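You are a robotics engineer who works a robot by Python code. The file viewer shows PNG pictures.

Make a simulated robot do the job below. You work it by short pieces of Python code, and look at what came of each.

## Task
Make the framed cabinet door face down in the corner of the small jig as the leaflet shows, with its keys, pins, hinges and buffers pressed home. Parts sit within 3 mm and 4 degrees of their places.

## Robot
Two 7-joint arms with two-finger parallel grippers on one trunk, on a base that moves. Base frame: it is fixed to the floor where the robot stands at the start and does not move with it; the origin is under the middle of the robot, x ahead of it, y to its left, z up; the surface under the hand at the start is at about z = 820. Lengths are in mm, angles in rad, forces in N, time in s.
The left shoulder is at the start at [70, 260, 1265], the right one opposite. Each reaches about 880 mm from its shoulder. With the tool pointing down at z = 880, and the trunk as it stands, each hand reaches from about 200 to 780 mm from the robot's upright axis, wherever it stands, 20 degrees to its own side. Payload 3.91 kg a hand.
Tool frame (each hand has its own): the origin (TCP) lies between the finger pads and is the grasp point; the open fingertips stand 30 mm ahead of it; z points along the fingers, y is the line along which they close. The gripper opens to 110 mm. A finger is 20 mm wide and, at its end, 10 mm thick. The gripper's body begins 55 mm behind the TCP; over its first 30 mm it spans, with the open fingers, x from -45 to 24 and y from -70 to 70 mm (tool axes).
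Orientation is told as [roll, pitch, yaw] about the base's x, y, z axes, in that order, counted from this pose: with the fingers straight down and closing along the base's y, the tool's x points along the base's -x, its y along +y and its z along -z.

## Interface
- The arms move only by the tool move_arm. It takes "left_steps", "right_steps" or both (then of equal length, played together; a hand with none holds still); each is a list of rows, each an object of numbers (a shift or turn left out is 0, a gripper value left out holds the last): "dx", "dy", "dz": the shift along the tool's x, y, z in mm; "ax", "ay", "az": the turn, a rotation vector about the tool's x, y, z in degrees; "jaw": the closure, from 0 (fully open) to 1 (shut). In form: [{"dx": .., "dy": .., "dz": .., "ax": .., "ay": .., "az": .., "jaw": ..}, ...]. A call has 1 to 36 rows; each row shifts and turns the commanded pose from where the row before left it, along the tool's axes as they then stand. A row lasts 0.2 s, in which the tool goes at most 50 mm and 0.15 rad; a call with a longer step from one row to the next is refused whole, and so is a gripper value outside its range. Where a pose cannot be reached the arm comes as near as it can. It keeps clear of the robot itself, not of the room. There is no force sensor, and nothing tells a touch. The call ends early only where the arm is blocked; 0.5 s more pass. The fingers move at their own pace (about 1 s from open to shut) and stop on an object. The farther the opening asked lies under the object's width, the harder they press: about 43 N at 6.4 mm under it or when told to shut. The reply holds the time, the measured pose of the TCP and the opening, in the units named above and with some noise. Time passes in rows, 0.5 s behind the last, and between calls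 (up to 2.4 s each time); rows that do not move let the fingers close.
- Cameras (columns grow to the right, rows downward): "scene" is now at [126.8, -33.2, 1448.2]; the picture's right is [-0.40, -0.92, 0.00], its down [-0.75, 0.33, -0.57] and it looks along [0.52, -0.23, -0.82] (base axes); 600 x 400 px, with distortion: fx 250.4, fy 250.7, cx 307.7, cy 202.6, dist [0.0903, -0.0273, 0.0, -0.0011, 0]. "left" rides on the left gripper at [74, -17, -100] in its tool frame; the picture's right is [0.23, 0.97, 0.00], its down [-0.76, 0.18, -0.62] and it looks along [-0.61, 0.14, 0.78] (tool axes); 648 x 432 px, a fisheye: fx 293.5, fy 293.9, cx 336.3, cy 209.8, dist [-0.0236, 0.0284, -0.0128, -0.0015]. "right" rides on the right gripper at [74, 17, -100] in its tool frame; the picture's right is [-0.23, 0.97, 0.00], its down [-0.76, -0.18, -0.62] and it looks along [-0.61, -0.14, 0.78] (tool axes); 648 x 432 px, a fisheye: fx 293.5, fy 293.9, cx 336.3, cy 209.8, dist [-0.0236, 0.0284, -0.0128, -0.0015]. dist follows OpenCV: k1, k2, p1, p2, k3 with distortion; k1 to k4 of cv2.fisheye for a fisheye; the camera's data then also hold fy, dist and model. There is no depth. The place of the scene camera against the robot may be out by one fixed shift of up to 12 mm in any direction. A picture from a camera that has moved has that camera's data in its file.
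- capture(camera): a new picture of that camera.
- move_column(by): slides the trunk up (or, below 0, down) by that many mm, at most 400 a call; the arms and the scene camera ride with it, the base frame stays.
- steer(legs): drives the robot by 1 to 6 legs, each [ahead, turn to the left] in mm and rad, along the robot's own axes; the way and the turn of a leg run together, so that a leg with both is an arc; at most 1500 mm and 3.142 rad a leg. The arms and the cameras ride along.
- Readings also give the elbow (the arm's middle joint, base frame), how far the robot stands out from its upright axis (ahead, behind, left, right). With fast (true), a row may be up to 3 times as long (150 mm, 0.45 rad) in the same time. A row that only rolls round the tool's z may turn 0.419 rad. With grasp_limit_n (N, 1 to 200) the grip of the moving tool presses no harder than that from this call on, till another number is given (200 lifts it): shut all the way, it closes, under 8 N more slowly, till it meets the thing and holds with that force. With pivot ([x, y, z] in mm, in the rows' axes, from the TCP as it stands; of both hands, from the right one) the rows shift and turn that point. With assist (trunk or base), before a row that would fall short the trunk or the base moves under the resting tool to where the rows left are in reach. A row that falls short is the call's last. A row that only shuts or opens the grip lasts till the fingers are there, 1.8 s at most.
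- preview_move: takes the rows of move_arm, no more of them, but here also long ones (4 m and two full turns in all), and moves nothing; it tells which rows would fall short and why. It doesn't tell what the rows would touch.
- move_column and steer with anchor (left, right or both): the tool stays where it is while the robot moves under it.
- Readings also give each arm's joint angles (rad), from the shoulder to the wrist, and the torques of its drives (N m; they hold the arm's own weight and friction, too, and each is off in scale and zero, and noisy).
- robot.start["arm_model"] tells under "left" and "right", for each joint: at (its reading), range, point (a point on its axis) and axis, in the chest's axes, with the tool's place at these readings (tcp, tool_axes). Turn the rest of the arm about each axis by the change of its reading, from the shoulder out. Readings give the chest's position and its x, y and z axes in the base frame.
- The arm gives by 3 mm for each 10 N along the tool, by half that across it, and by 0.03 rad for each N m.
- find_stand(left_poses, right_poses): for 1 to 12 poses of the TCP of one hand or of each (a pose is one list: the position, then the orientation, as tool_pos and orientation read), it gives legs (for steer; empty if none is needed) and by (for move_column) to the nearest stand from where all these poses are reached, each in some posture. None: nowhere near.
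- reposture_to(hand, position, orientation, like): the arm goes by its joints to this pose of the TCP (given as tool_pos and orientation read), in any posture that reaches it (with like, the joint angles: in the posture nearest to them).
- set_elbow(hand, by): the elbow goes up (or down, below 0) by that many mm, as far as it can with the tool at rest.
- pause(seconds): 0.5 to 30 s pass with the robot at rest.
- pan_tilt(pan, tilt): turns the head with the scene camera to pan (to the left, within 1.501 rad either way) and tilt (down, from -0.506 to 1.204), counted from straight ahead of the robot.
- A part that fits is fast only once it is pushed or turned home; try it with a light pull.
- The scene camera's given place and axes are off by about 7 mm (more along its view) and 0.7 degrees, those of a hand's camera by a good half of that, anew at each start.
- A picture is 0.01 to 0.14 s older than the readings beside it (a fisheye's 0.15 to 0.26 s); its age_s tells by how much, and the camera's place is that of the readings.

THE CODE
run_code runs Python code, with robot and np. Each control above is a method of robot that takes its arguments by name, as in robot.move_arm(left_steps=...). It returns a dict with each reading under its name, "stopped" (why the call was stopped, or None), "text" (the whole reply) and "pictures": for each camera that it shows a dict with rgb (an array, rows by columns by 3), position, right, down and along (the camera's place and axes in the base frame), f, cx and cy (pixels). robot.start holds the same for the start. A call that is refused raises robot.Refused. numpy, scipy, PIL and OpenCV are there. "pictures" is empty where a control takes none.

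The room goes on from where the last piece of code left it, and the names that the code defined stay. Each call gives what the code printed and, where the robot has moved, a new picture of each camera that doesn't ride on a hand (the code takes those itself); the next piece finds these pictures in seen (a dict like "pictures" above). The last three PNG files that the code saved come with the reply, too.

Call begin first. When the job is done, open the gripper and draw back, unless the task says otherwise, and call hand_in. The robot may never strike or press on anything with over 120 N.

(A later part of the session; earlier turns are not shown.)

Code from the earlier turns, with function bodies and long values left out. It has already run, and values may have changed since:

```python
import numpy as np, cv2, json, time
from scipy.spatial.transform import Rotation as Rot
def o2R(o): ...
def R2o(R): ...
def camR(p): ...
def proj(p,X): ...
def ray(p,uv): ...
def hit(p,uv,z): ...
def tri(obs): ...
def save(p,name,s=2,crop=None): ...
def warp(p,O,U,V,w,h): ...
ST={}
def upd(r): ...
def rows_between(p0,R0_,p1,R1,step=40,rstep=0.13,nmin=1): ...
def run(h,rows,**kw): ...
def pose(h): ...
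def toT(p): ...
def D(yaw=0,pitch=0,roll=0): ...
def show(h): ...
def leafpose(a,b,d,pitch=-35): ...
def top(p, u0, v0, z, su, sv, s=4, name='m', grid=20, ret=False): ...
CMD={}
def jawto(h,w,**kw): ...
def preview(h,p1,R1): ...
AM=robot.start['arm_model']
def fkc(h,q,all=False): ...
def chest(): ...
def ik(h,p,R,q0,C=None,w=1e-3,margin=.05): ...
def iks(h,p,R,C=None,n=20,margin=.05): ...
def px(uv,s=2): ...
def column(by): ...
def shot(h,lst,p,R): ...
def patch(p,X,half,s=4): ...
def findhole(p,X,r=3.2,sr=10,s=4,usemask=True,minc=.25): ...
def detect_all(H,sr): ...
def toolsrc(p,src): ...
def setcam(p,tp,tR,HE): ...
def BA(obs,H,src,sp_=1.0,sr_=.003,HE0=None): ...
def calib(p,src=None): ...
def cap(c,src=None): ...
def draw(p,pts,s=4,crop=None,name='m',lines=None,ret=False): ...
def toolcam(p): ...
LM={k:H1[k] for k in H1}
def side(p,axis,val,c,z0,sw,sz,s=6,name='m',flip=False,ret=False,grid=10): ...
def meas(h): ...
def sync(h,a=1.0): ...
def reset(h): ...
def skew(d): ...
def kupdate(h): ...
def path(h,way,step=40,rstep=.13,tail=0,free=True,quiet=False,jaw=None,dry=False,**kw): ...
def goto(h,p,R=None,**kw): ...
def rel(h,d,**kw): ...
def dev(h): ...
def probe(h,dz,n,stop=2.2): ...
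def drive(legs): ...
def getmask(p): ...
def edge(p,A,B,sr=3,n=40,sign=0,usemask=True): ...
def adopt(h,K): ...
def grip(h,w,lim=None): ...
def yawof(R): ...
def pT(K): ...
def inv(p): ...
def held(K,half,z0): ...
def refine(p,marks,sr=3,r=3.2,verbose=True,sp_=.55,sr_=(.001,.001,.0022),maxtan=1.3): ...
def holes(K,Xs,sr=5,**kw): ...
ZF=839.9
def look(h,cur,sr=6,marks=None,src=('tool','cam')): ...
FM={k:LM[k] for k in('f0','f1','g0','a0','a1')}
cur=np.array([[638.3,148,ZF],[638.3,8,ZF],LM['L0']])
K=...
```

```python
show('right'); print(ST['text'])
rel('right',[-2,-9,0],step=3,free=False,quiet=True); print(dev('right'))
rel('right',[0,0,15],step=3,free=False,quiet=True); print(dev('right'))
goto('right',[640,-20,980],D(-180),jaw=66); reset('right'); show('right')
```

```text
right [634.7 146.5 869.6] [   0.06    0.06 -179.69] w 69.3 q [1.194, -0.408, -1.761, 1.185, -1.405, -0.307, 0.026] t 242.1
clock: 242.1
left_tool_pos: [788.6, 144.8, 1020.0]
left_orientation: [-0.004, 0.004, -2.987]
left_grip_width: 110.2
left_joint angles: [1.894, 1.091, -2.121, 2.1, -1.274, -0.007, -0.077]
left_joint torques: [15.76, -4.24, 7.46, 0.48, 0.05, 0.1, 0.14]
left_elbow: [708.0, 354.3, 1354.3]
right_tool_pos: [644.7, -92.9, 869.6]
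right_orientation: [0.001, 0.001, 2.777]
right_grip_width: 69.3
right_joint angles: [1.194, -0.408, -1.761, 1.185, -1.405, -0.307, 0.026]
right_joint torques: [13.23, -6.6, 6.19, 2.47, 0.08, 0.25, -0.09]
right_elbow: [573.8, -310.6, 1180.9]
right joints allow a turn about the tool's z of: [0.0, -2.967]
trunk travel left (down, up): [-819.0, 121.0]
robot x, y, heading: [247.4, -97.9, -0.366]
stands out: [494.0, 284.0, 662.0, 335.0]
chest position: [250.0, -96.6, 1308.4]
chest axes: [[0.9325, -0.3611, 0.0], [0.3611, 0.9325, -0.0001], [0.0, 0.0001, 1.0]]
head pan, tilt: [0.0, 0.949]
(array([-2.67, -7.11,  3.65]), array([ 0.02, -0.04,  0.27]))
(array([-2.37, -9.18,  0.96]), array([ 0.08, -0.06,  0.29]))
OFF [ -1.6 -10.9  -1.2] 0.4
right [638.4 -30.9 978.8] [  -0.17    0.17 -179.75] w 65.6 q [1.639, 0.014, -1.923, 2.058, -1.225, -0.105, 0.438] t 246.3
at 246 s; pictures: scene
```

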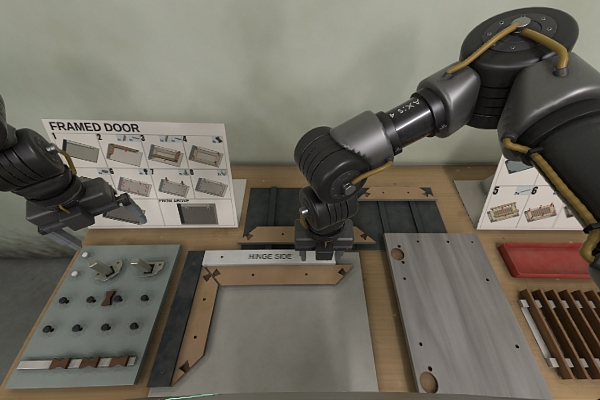

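```python
path0=path
def limits(h):
    q=np.array(ST[h+'_joint angles']); rg=np.array(AM[h]['range']); m=np.minimum(q-rg[:,0],rg[:,1]-q); return m
def path(h,way,**kw):
    e=path0(h,way,**kw)
    if not kw.get('dry'):
        m=limits(h)
        if m.min()<.02: print('  [near limit] joint',np.where(m<.02)[0]+1,m[m<.02].round(3))
    return e
goto('right',[700,-280,1000],D(-200))
goto('left',[630,150,950],D(-180),jaw=70,tail=2); show('left')
cur=np.array([[638.3,145,ZF],[638.3,5,ZF],LM['L0'],LM['L1']])
K,o=look('left',cur,marks=FM,src=None); top(K,630,220,ZF,120,160,8,'m1',10)
```

```text
OFF [-1.1  4.7  2.1] 0.5
left [628.2 150.1 950.4] [  0.    -0.23 179.68] w 70.3 q [1.618, 0.314, -2.039, 2.265, -1.183, -0.246, 0.316] t 251.1
T [629.21 150.36 950.33] 4 [[635.93, 140.7], [636.05, 0.87], [577.94, 251.3], [nan, nan]]
at 251 s; pictures: scene, m1.png
```

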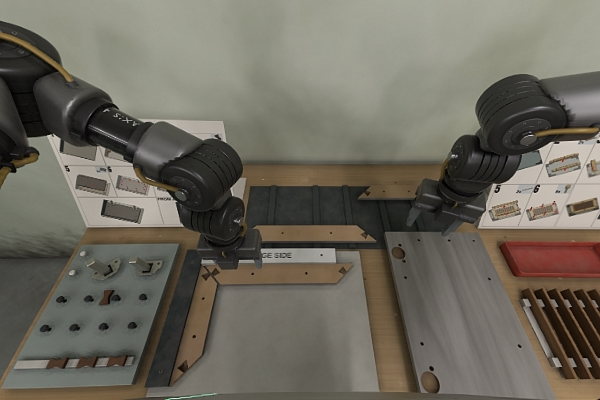

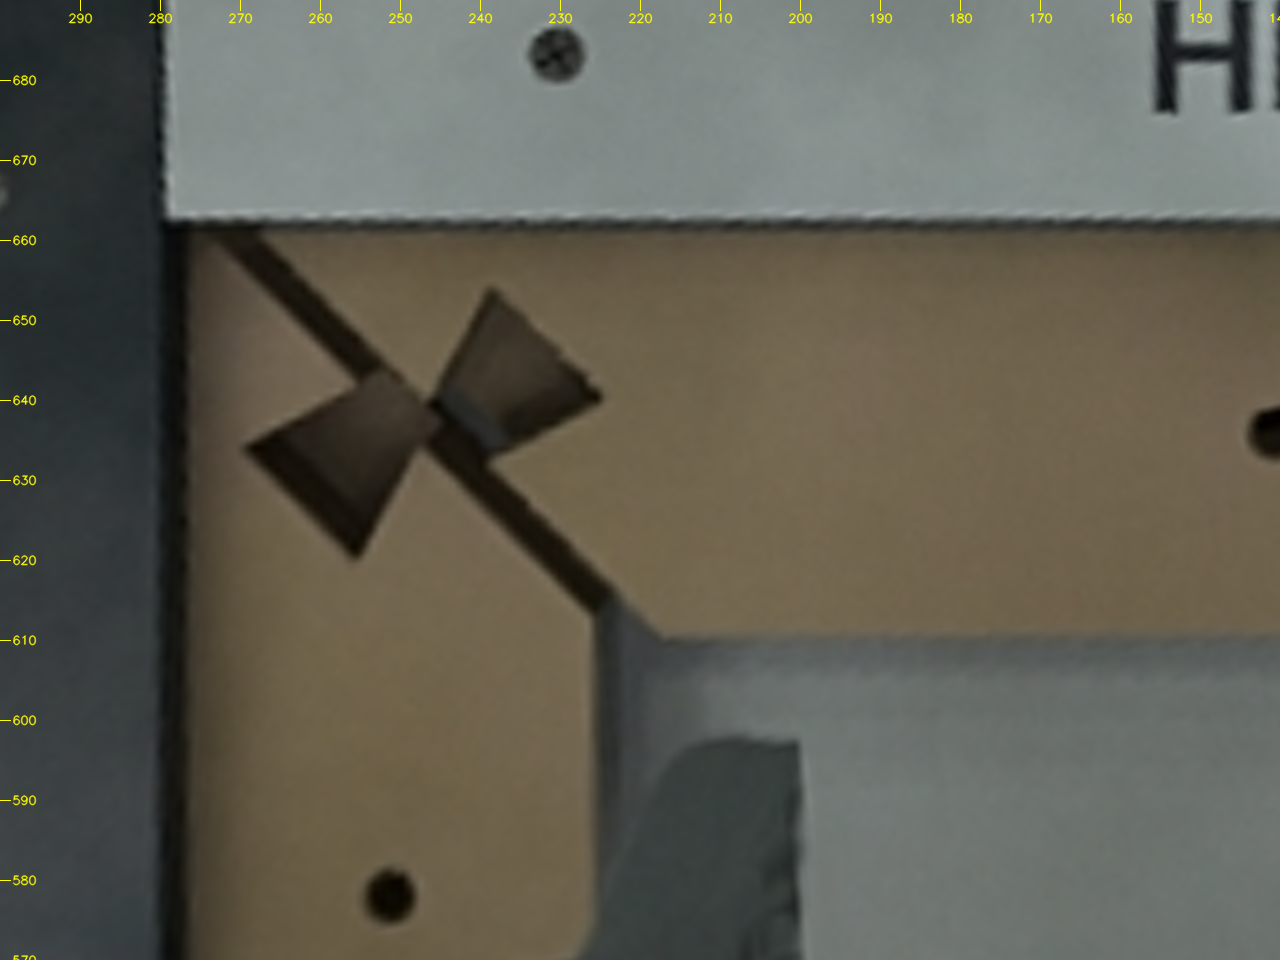

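```python
adopt('left',K)
goto('left',[634,140.7,885],D(-180),free=False)
goto('left',[634,140.7,867],D(-180),step=5,free=False,quiet=True,tail=1); print(dev('left'),limits('left').round(2))
cur=o[:3].copy()
K,o=look('left',cur,marks=FM)
for d in ([1,4,0],[1,3,0],[.5,2,0],[.5,1.5,0],[.5,1.5,0]):
    rel('left',d,step=1.5,free=False,quiet=True,tail=1); print(dev('left'),ST['left_joint torques'])
    K,o=look('left',cur,marks=FM); cur=np.where(np.isnan(o),cur,o)
top(K,630,220,ZF,120,160,8,'m1',10)
```

```text
(array([0.18, 0.01, 3.46]), array([ 0.03, -0.14,  0.2 ])) [1.54 0.69 0.47 0.45 0.34 1.63 2.85]
T [634.67 140.6  869.73] 3 [[635.87, 140.72], [636.11, 0.78], [577.78, 251.32]]
(array([ 0.58, -2.97,  2.21]), array([ 0.02, -0.04,  0.22])) [17.1, 1.11, 3.83, 1.83, -0.93, 0.12, 0.13]
T [635.02 141.61 869.77] 3 [[636.12, 141.71], [636.31, 1.72], [577.73, 251.35]]
(array([-1.  , -3.82,  3.02]), array([ 0.02, -0.03,  0.21])) [17.81, 1.76, 4.51, 1.41, -0.74, -0.13, 0.18]
T [635.77 143.86 869.76] 3 [[636.89, 143.89], [637.06, 3.95], [577.72, 251.39]]
(array([-0.44, -3.89,  2.56]), array([-0.02, -0.02,  0.26])) [18.25, 1.63, 4.1, 1.27, -1.05, -0.2, 0.14]
T [636.27 145.42 869.69] 3 [[637.41, 145.44], [637.57, 5.46], [577.74, 251.36]]
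(array([-0.66, -3.12,  2.7 ]), array([ 0.01, -0.05,  0.23])) [17.98, 2.31, 4.25, 0.98, -0.76, -0.14, 0.02]
T [637.11 147.58 869.76] 4 [[638.23, 147.58], [638.37, 7.62], [577.84, 251.35]]
(array([-0.41, -3.38,  2.57]), array([-0.02, -0.  ,  0.28])) [18.26, 2.57, 4.23, 0.91, -1.02, -0.49, 0.03]
T [637.34 149.28 869.77] 4 [[638.44, 148.13], [638.39, 8.2], [577.67, 251.3]]
at 257 s; pictures: scene, m1.png
```

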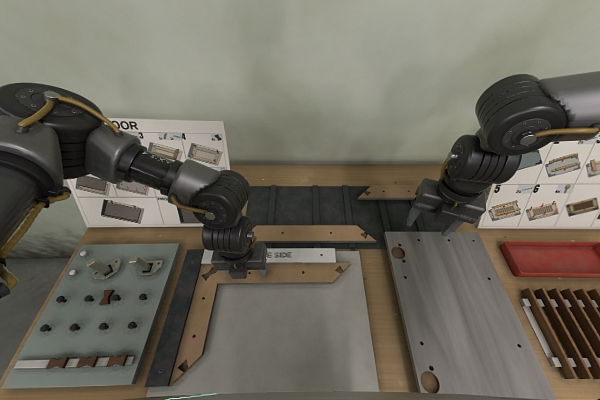

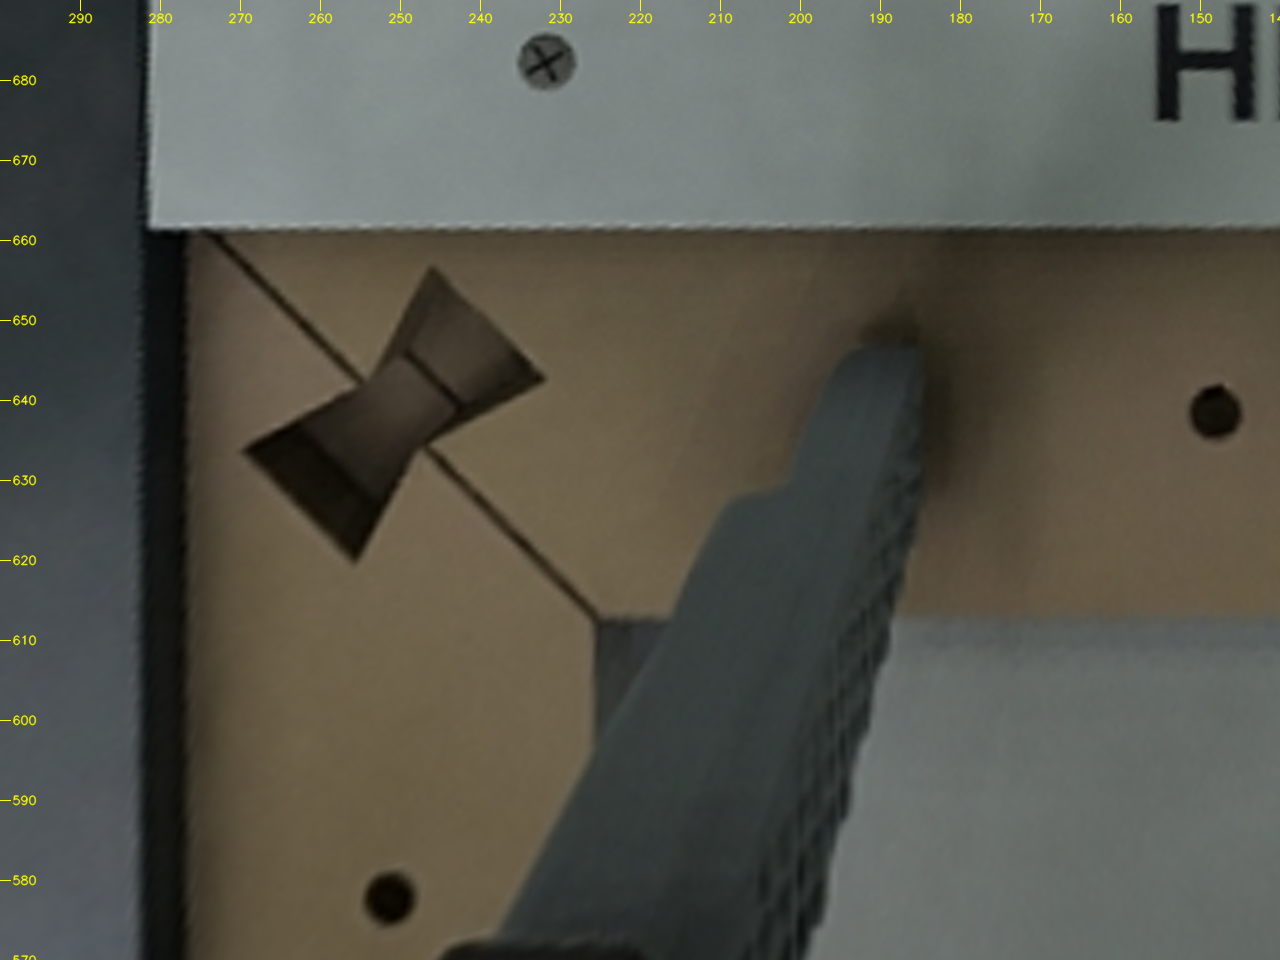

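```python
for d in ([-.7,1.2,0],[-.4,1.2,0],[0,1.2,0]):
    rel('left',d,step=1.5,free=False,quiet=True,tail=1); print(dev('left'),ST['left_joint torques'])
    K,o=look('left',cur,marks=FM); cur=np.where(np.isnan(o),cur,o)
top(K,630,220,ZF,120,160,8,'m1',10)
```

```text
(array([-0.28, -3.35,  2.58]), array([-0.02, -0.09,  0.31])) [17.78, 2.72, 3.36, 1.82, -1.21, 0.0, 0.0]
T [637.32 149.92 869.69] 4 [[638.46, 148.83], [638.4, 8.87], [577.9, 251.23]]
(array([ 0.1 , -4.47,  2.62]), array([-0.03, -0.11,  0.31])) [17.42, 2.58, 3.28, 1.37, -1.55, 0.01, 0.01]
T [637.35 150.38 869.67] 4 [[638.44, 149.09], [638.39, 9.17], [577.91, 251.29]]
(array([ 0.95, -4.53,  2.31]), array([ 0.01, -0.06,  0.24])) [17.74, 1.76, 2.62, 1.9, -1.41, 0.14, 0.1]
T [637.41 151.65 869.74] 4 [[638.34, 149.02], [638.4, 9.08], [577.8, 251.3]]
at 259 s; pictures: scene, m1.png
```

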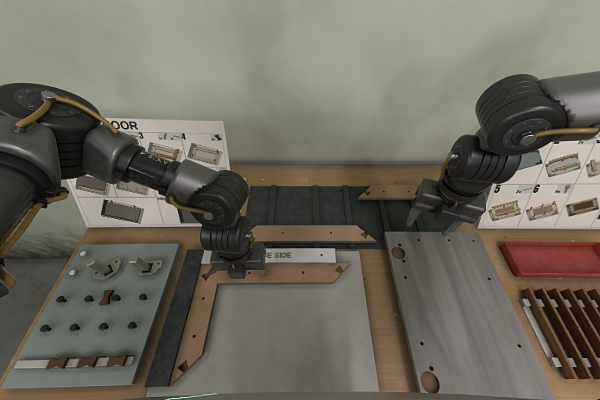

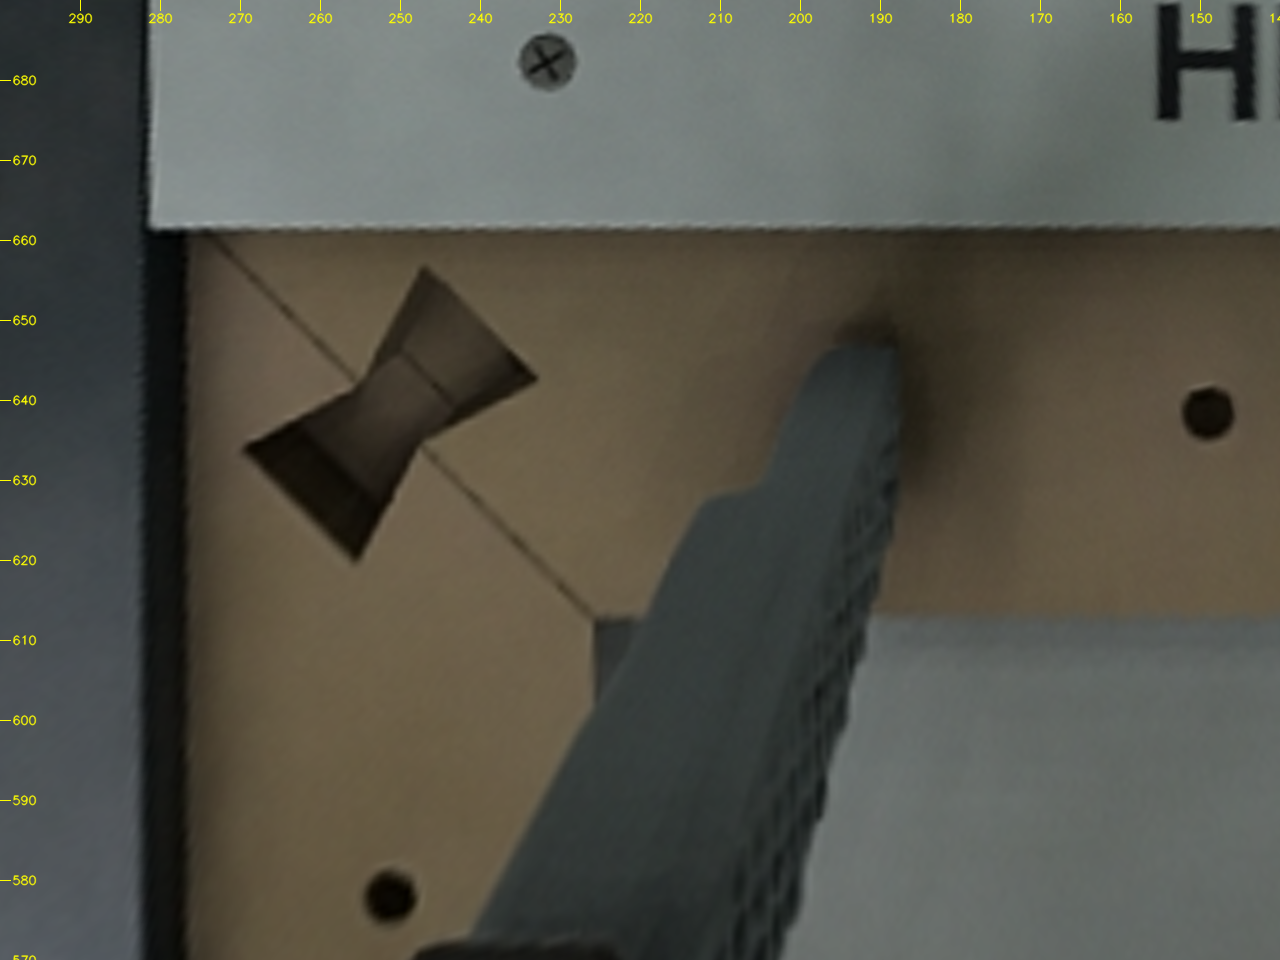

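```python
rel('left',[0,-1.5,2],step=1.5,free=False,quiet=True); rel('left',[0,0,15],step=4,free=False,quiet=True); reset('left')
goto('left',[630,150,950],D(-180),tail=2)
K,o=look('left',np.r_[cur,[LM['L1']]],marks=FM,src=None)
LM['H0']=o[0];LM['H1']=o[1];LM['L0']=o[2]
goto('left',[580,400,1000],D(-150))
goto('right',[860,-291,960],D(-270)); goto('right',[904.5,-291,915],D(-270),tail=2); show('right')
K=refine(cap('right'),LM); pT(K); save(K,'r')
```

```text
T [628.48 149.82 950.26] 4 [[638.4, 149.04], [638.35, 8.96], [577.74, 251.35], [nan, nan]]
OFF [ 0.2 -1.9  3.1] 0.2
right [ 906.1 -292.2  914.7] [ 0.06 -0.23 89.9 ] w 65.6 q [1.518, 0.379, -2.028, 0.998, -1.134, 0.213, 0.679] t 267.0
refine ['d0', 'p0', 'd1'] [-2.14 -0.14  0.31] [ 0.3 -0.1  1.1] res 0.2
T [ 903.68 -291.82  914.93] [ 0.05 -0.22 90.03]
at 267 s; pictures: scene, r.png
```

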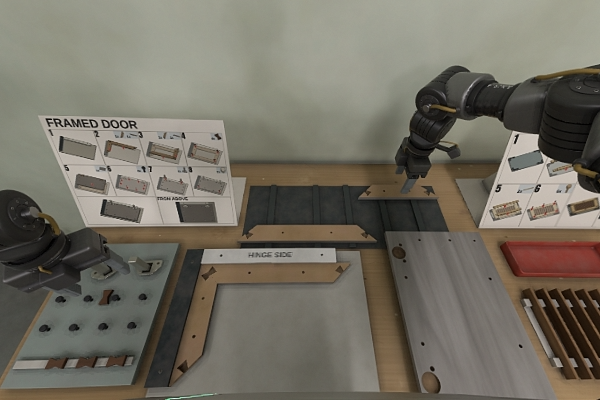

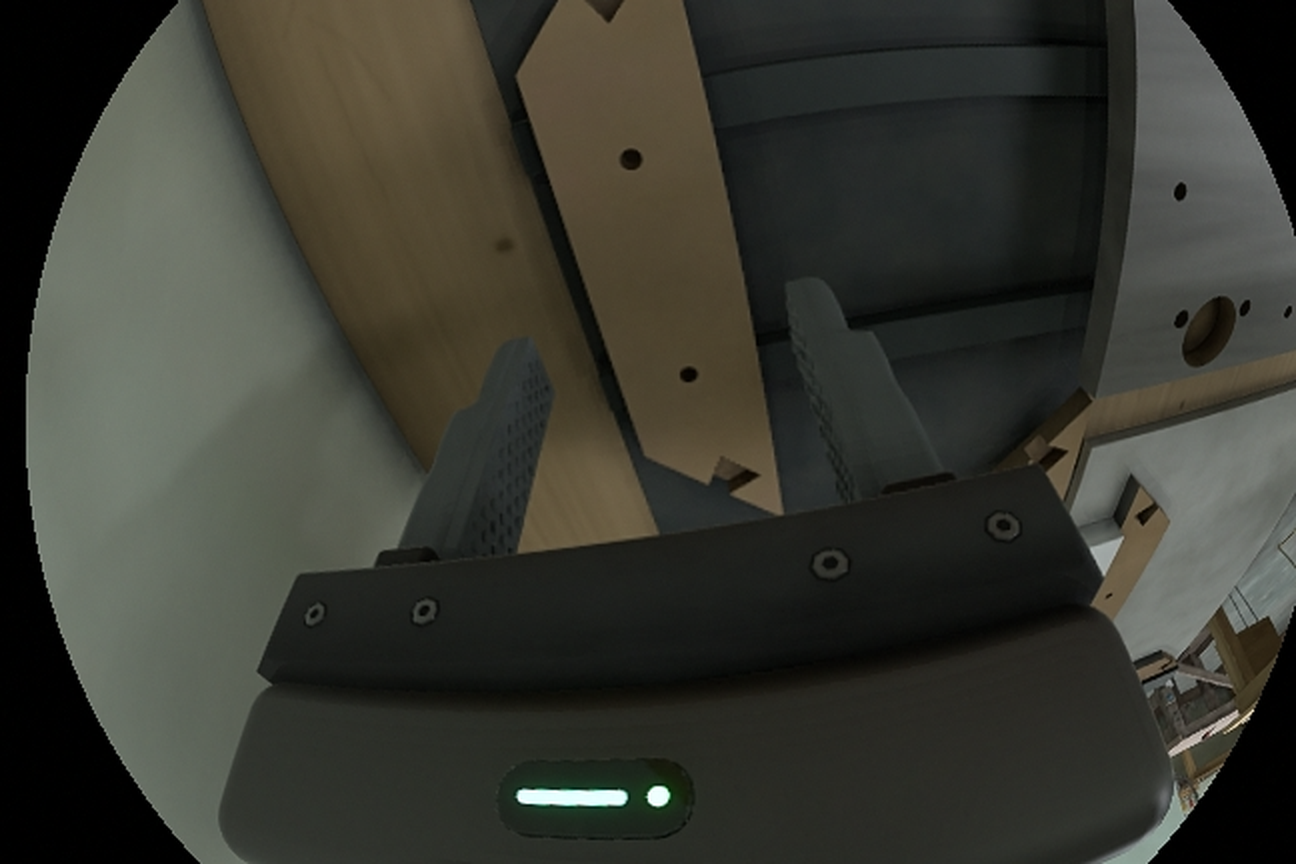

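```python
adopt('right',K)
path('right',[([904.5,-291,895],D(-270)),([904.5,-291,863.5],D(-270),12)],free=False,tail=1); print(dev('right'))
grip('right',0,40); print(dev('right'))
rel('right',[0,0,70],step=14,free=False,tail=1)
K=cap('right'); HP=held(K,40,20.5)
for k in('d0','d1'): LM.pop(k)
goto('right',[700,-150,950],D(-200))
drive([[-115,0]])
goto('right',[534,-98,890],D(-180),tail=2); show('right')
K=refine(cap('right'),LM,maxtan=1.8); pT(K); HP=held(K,40,20.5); save(K,'r')
```

```text
(array([2.52, 0.18, 0.73]), array([-0.21,  0.08, -0.04]))
right width 50.3
(array([2.52, 0.09, 0.79]), array([-0.21, -0.01, -0.06]))
held holes [[40.27, -0.04, 19.68], [-39.73, -0.13, 19.68]]
chest [ 153.6    0.6 1302.2] [-0.01  0.08 -0.09] 
right [531.8 -97.2 890.8] [  -0.17    0.06 -179.86] w 50.3 q [1.484, 0.178, -2.054, 2.011, -1.141, -0.284, 0.215] t 276.4
refine ['p5', 'H1'] [-0.16  0.69 -0.39] [ 0.4 -0.1  1.8] res 0.03
T [532.07 -96.47 890.48] [  -0.21    0.01 -179.78]
held holes [[40.26, -0.09, 19.7], [-39.74, -0.2, 19.7]]
at 276 s; pictures: scene, r.png
```

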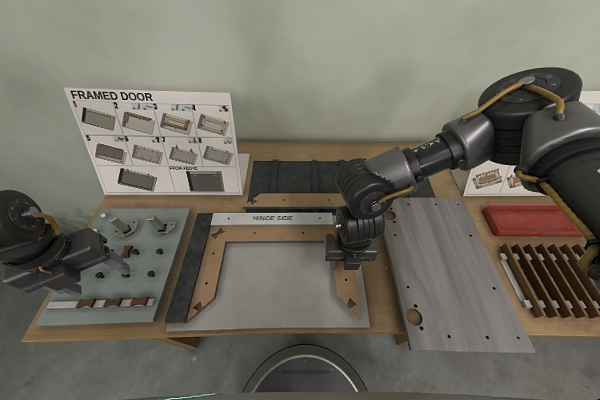

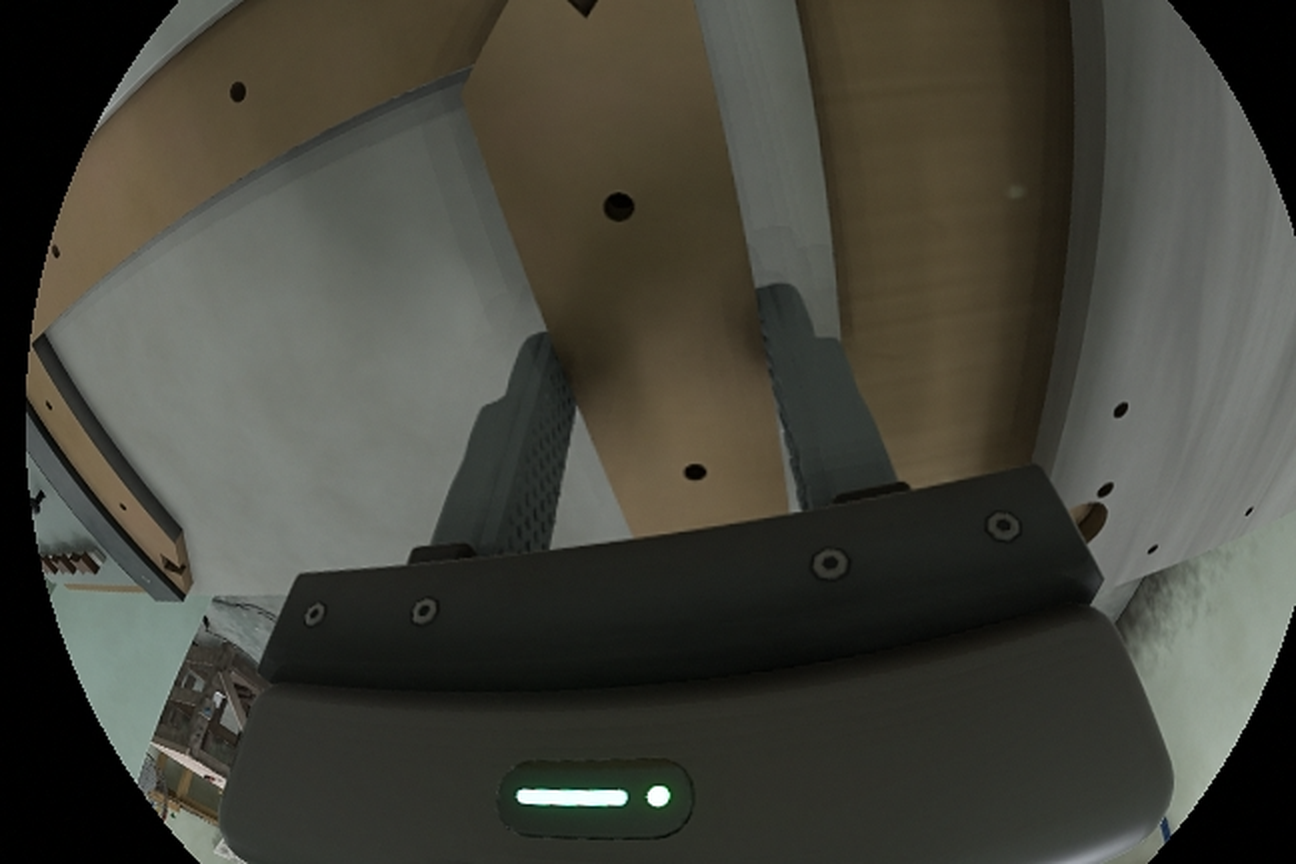

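```python
adopt('right',K)
goto('right',[535.7,-95.3,870],D(-180),free=False); goto('right',[535.7,-95.3,860.6],D(-180),step=4,free=False,tail=2)
K=refine(cap('right'),LM,maxtan=2.2); pT(K); adopt('right',K)
goto('right',[537.6,-93.4,860.1],D(-180),step=1,free=False,tail=2)
K=refine(cap('right'),LM,maxtan=2.2); pT(K); holes(K,[[578,-93,ZF],[498,-93,ZF]]); top(K,600,-60,ZF,140,160,8,'m1',10)
```

```text
refine ['H1'] [ 0.59 -0.44 -0.32] [-0.1  0.1 -1.6] res 0.03
T [537.01 -96.47 860.24] [  0.2   -0.02 179.64]
refine ['H1'] [-0.17 -0.11 -0.15] [-0.1  0.1  0.1] res 0.01
T [537.04 -93.49 860.07] [  0.19   0.05 179.99]
[[577.18, -93.39], [496.88, -93.28]]
at 279 s; pictures: scene, m1.png
```

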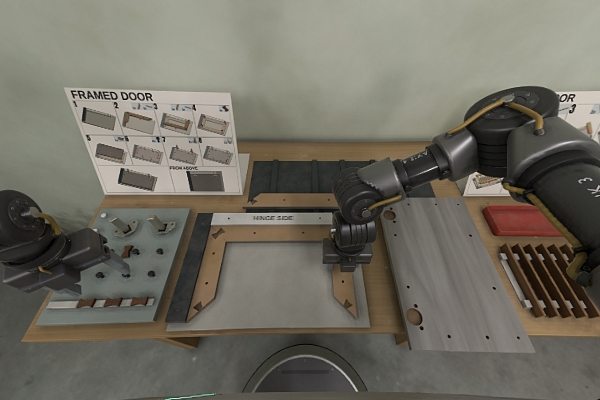

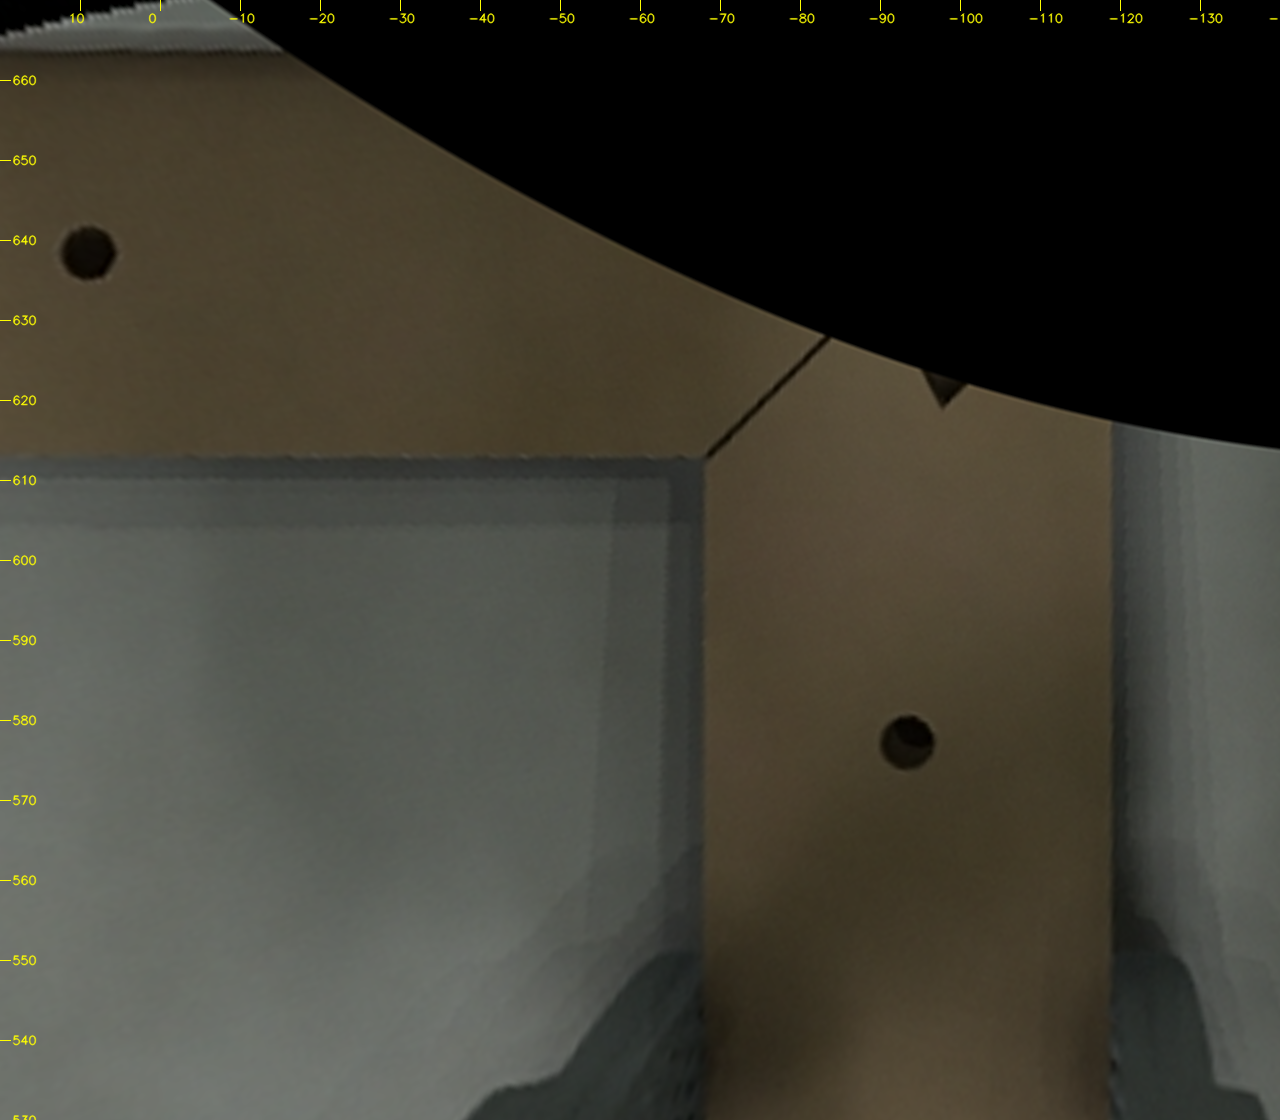

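```python
rel('right',[.8,.2,0],free=False,tail=2)
K=refine(cap('right'),LM,maxtan=2.2); pT(K); holes(K,[[578,-93,ZF],[498,-93,ZF]])
rel('right',[0,0,-1],free=False,tail=2)
K=refine(cap('right'),LM,maxtan=2.2); pT(K); holes(K,[[578,-93,ZF],[498,-93,ZF]]); top(K,600,-60,ZF,80,100,8,'m1',10)
grip('right',58)
rel('right',[0,0,40],step=10,free=False)
goto('right',[610,-70,950],D(-180),jaw=110,tail=2)
K=refine(cap('right'),LM,maxtan=1.8); o=holes(K,[[578,-93,ZF],[498,-93,ZF]]); top(K,620,-70,ZF,120,160,8,'m2',10)
```

```text
refine ['H1'] [-0.15  0.18  0.15] [ 0.1 -0.   0.5] res 0.01
T [537.35 -93.16 860.4 ] [   0.18    0.06 -179.98]
[[577.39, -92.99], [496.9, -92.91]]
refine ['H1'] [ 0.01 -0.11 -0.11] [-0.   0.  -0.2] res 0.01
T [537.37 -93.32 860.13] [  0.14   0.13 179.97]
[[577.5, -93.2], [497.25, -93.06]]
right width 58.1
refine ['a0', 'f0', 'f1', 'p3', 'L0', 'H0', 'H1'] [-0.16 -0.31  0.09] [-0.8 -0.1  0.9] res 0.39
[[577.85, -93.02], [498.11, -92.97]]
at 284 s; pictures: scene, m1.png, m2.png
```

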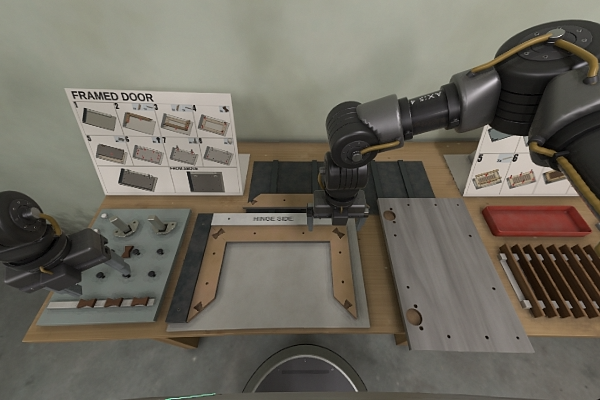

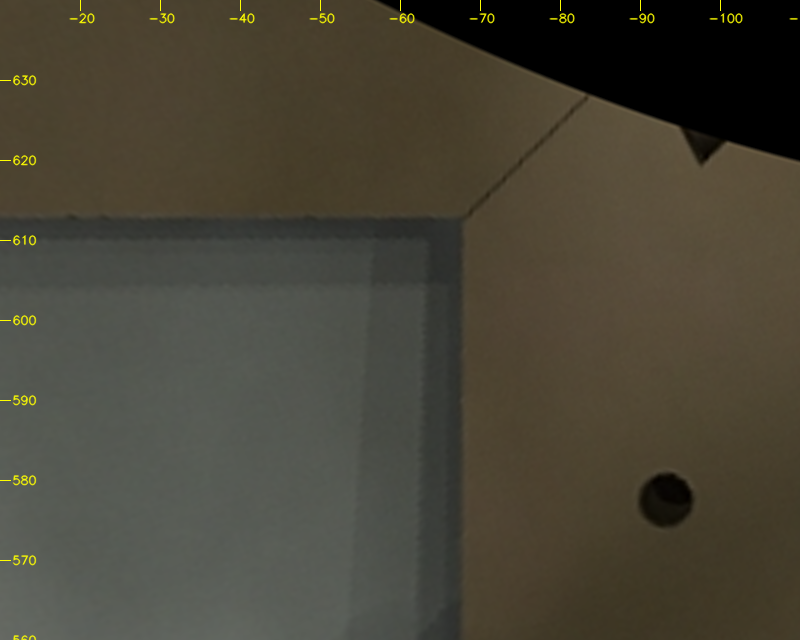

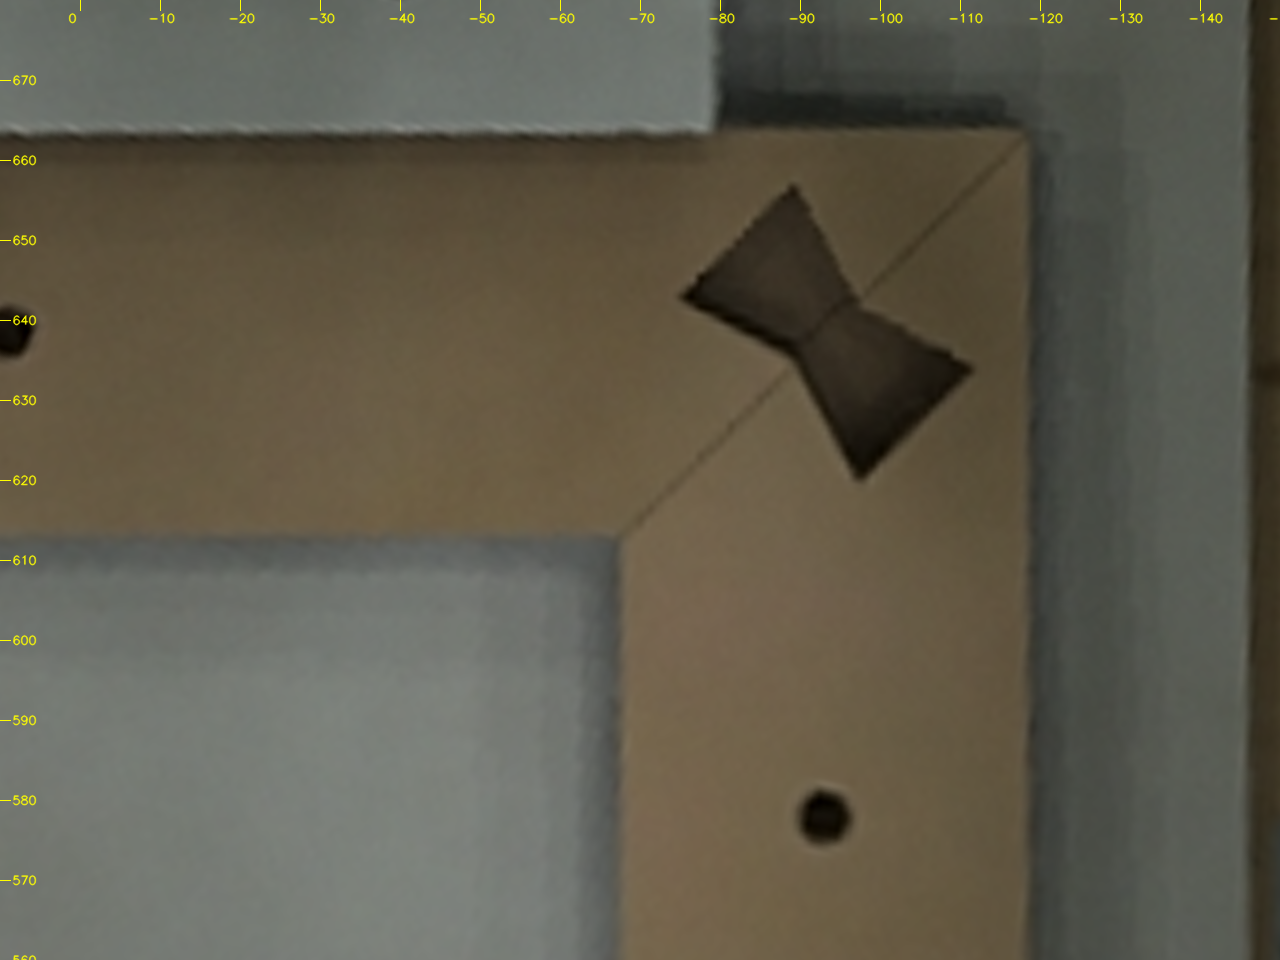

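```python
LM['R0']=np.array([577.9,-93.03,ZF]); LM['R1']=np.array([498.05,-93.0,ZF])
goto('right',[520,-330,1000],D(-180))
goto('left',[700,60,960],D(-90),jaw=66); goto('left',[752.7,-1.1,915],D(-90),tail=2); show('left')
K=refine(cap('left'),LM); pT(K); adopt('left',K)
path('left',[([752.7,-1.1,895],D(-90)),([752.7,-1.1,863.5],D(-90),12)],free=False,tail=1); print(dev('left'))
K=refine(cap('left'),LM); pT(K)
grip('left',0,40); print(dev('left'))
rel('left',[0,0,50],step=12,free=False,tail=1)
K=cap('left'); held(K,70,19.7)
for k in('a0','a1'): LM.pop(k)
goto('left',[433,79,915],D(-90)); goto('left',[433,79,880],D(-90),tail=2); show('left')
K=refine(cap('left'),LM,maxtan=2.2); pT(K); held(K,70,19.7); save(K,'l')
```

```text
left [751.9   0.4 912.9] [  0.     0.11 -90.07] w 66.5 q [1.501, -0.223, -2.105, 0.785, -1.143, 0.304, 1.093] t 290.4
refine ['a0', 'a1', 'H1'] [-0.32 -1.26 -0.25] [ 0.3  0.6 -1.5] res 0.17
T [752.67  -0.41 913.42] [ -0.07   0.13 -90.13]
(array([ 0.75, -1.09,  0.42]), array([ 0.13,  0.03, -0.18]))
refine ['a0', 'H1'] [-1.06  0.17  3.09] [ 0.1  0.5 -0.1] res 0.07
T [752.15  -1.66 866.87] [ -0.04   0.09 -90.13]
left width 50.3
(array([ 0.81, -0.64,  0.78]), array([ 0.06, -0.02,  0.12]))
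held: only [array([70.8039581 , -0.27672108, 19.70000022]), None]
left [430.9  79.4 880.2] [ -0.    -0.11 -89.95] w 50.3 q [1.417, -0.005, -2.117, 2.236, -1.216, -0.452, 2.204] t 297.4
refine ['H0', 'H1'] [-0.28  0.35 -0.17] [-0.2  0.2  1.6] res 0.05
T [431.97  79.5  879.92] [ -0.03  -0.08 -89.8 ]
held: only [array([70.91024059, -0.29804175, 19.69999923]), None]
at 297 s; pictures: scene, l.png
```

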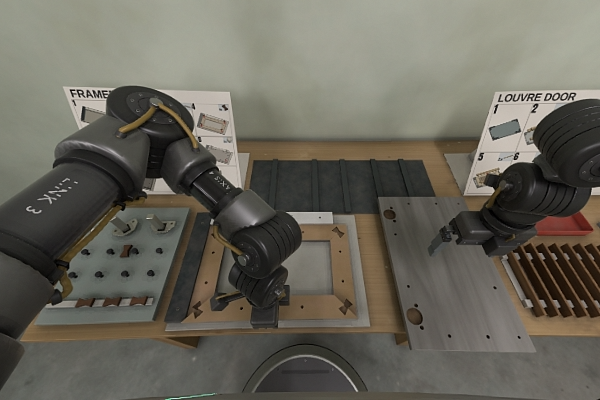

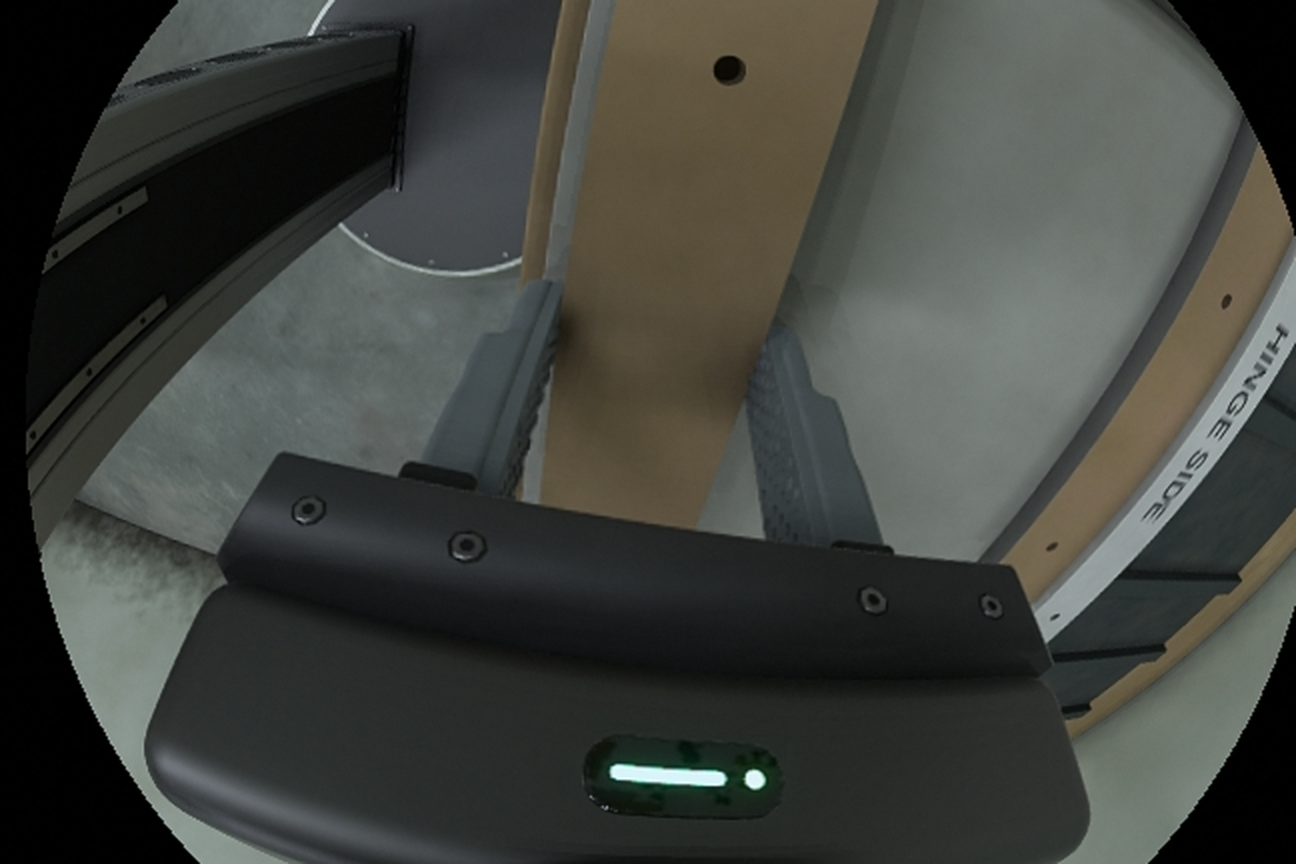

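```python
adopt('left',K)
goto('left',[433,77.3,861],D(-90),step=5,free=False,tail=2); print(dev('left'))
KL=refine(cap('left'),LM,maxtan=2.4); pT(KL); holes(KL,[[433,148,ZF+1]])
goto('right',[440,-130,930],D(-180),tail=2); show('right')
K=refine(cap('right'),LM,maxtan=1.8); pT(K); holes(K,[[433,8,ZF+1]]); top(K,460,-50,ZF,130,180,7,'m1',10)
```

```text
(array([ 1.1 , -1.84,  0.38]), array([-0.11,  0.1 ,  0.12]))
refine ['H0'] [-0.19  0.38 -0.36] [-0.1  0.2  1.5] res 0.03
T [433.54  76.46 860.89] [ -0.08  -0.08 -89.84]
[[433.01, 147.34]]
right [ 438.9 -131.4  930.8] [   0.     -0.17 -179.92] w 109.9 q [1.541, 0.14, -2.077, 2.435, -1.244, -0.4, 0.663] t 300.7
refine ['p5', 'R1'] [ 0.35 -1.3  -0.12] [-0.2 -0.   1.1] res 0.04
T [ 440.09 -132.2   930.74] [   0.03   -0.09 -179.92]
[[434.32, 7.41]]
at 301 s; pictures: scene, m1.png
```

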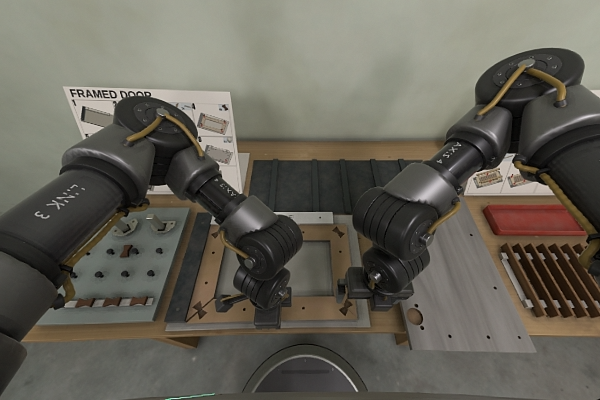

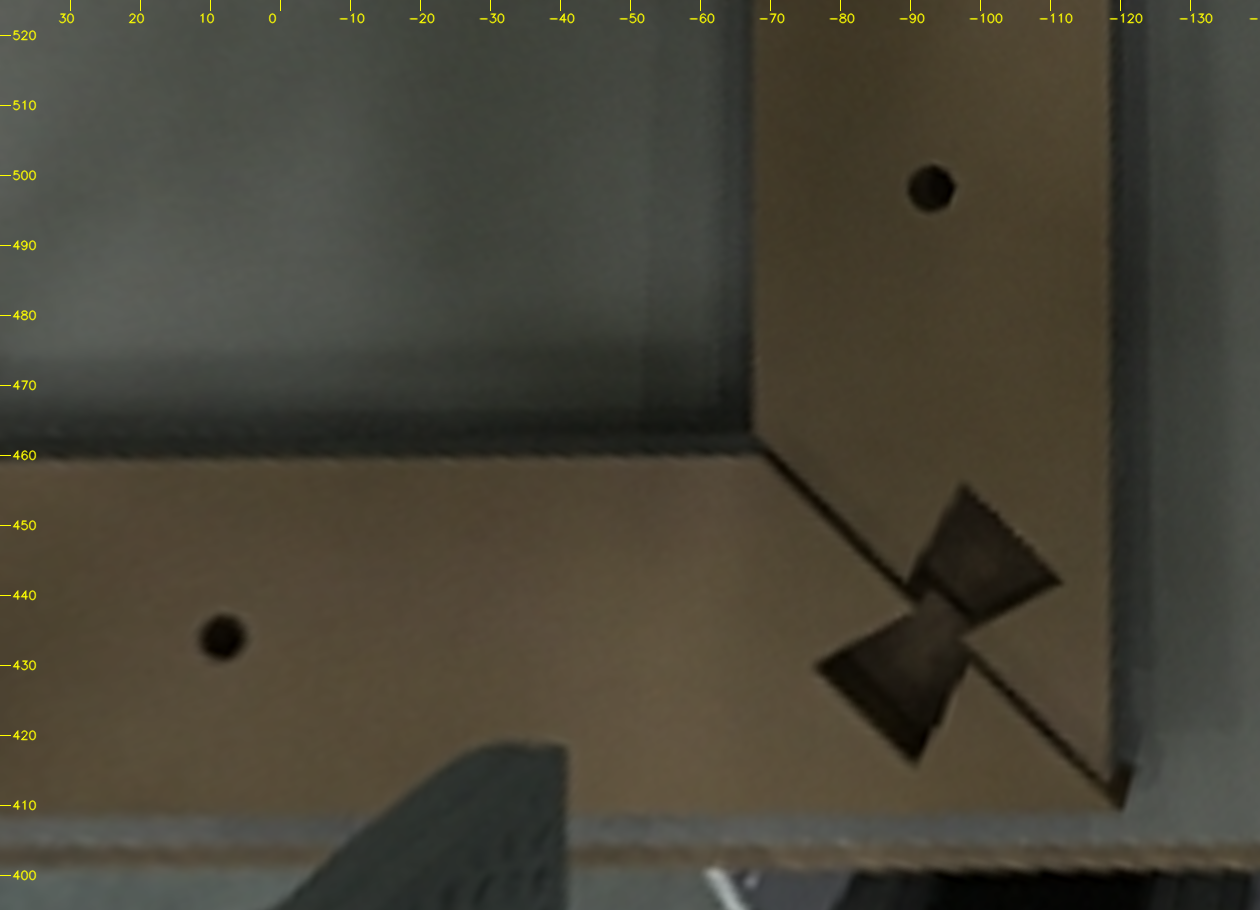

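```python
def turn(h,dyaw,d=(0,0,0),**kw):
    p0,Rc=CMD[h]; return goto(h,p0+np.array(d,float),Rot.from_euler('z',dyaw,degrees=True).as_matrix()@Rc,free=False,quiet=True,**kw)
def chk(z=ZF+.8):
    global K,KL
    K=refine(cap('right'),LM,maxtan=1.8,verbose=False); o=holes(K,[[436,8,z]])[0]
    print('  edge',edge(K,[o[0]+25.5,30,z],[o[0]+25.5,-62,z],sr=2,sign=-1), 'rail',edge(K,[470,-67.5,ZF],[530,-67.5,ZF],sr=2))
    KL=refine(cap('left'),LM,maxtan=2.4,verbose=False); holes(KL,[[436,148,z]]); pT(KL)
chk()
turn('left',-.35,[2,1.4,0],tail=2); chk()
top(K,460,-50,ZF,130,180,7,'m1',10)
```

```text
[[434.24, 7.58]]
  edge (array([459.61,  30.  , 840.7 ]), array([460.14, -62.  , 840.7 ]), 0.05, 40) rail (array([470.  , -67.57, 839.9 ]), array([530.  , -67.52, 839.9 ]), 0.08, 40)
[[433.46, 147.03]]
T [433.77  76.2  861.33] [ -0.06  -0.13 -89.96]
[[435.99, 9.18]]
  edge (array([461.57,  30.  , 840.7 ]), array([461.33, -62.  , 840.7 ]), 0.05, 40) rail (array([470.  , -67.56, 839.9 ]), array([530.  , -67.51, 839.9 ]), 0.08, 40)
[[436.1, 148.67]]
T [436.04  77.78 860.49] [ -0.05  -0.07 -90.32]
at 302 s; pictures: scene, m1.png
```

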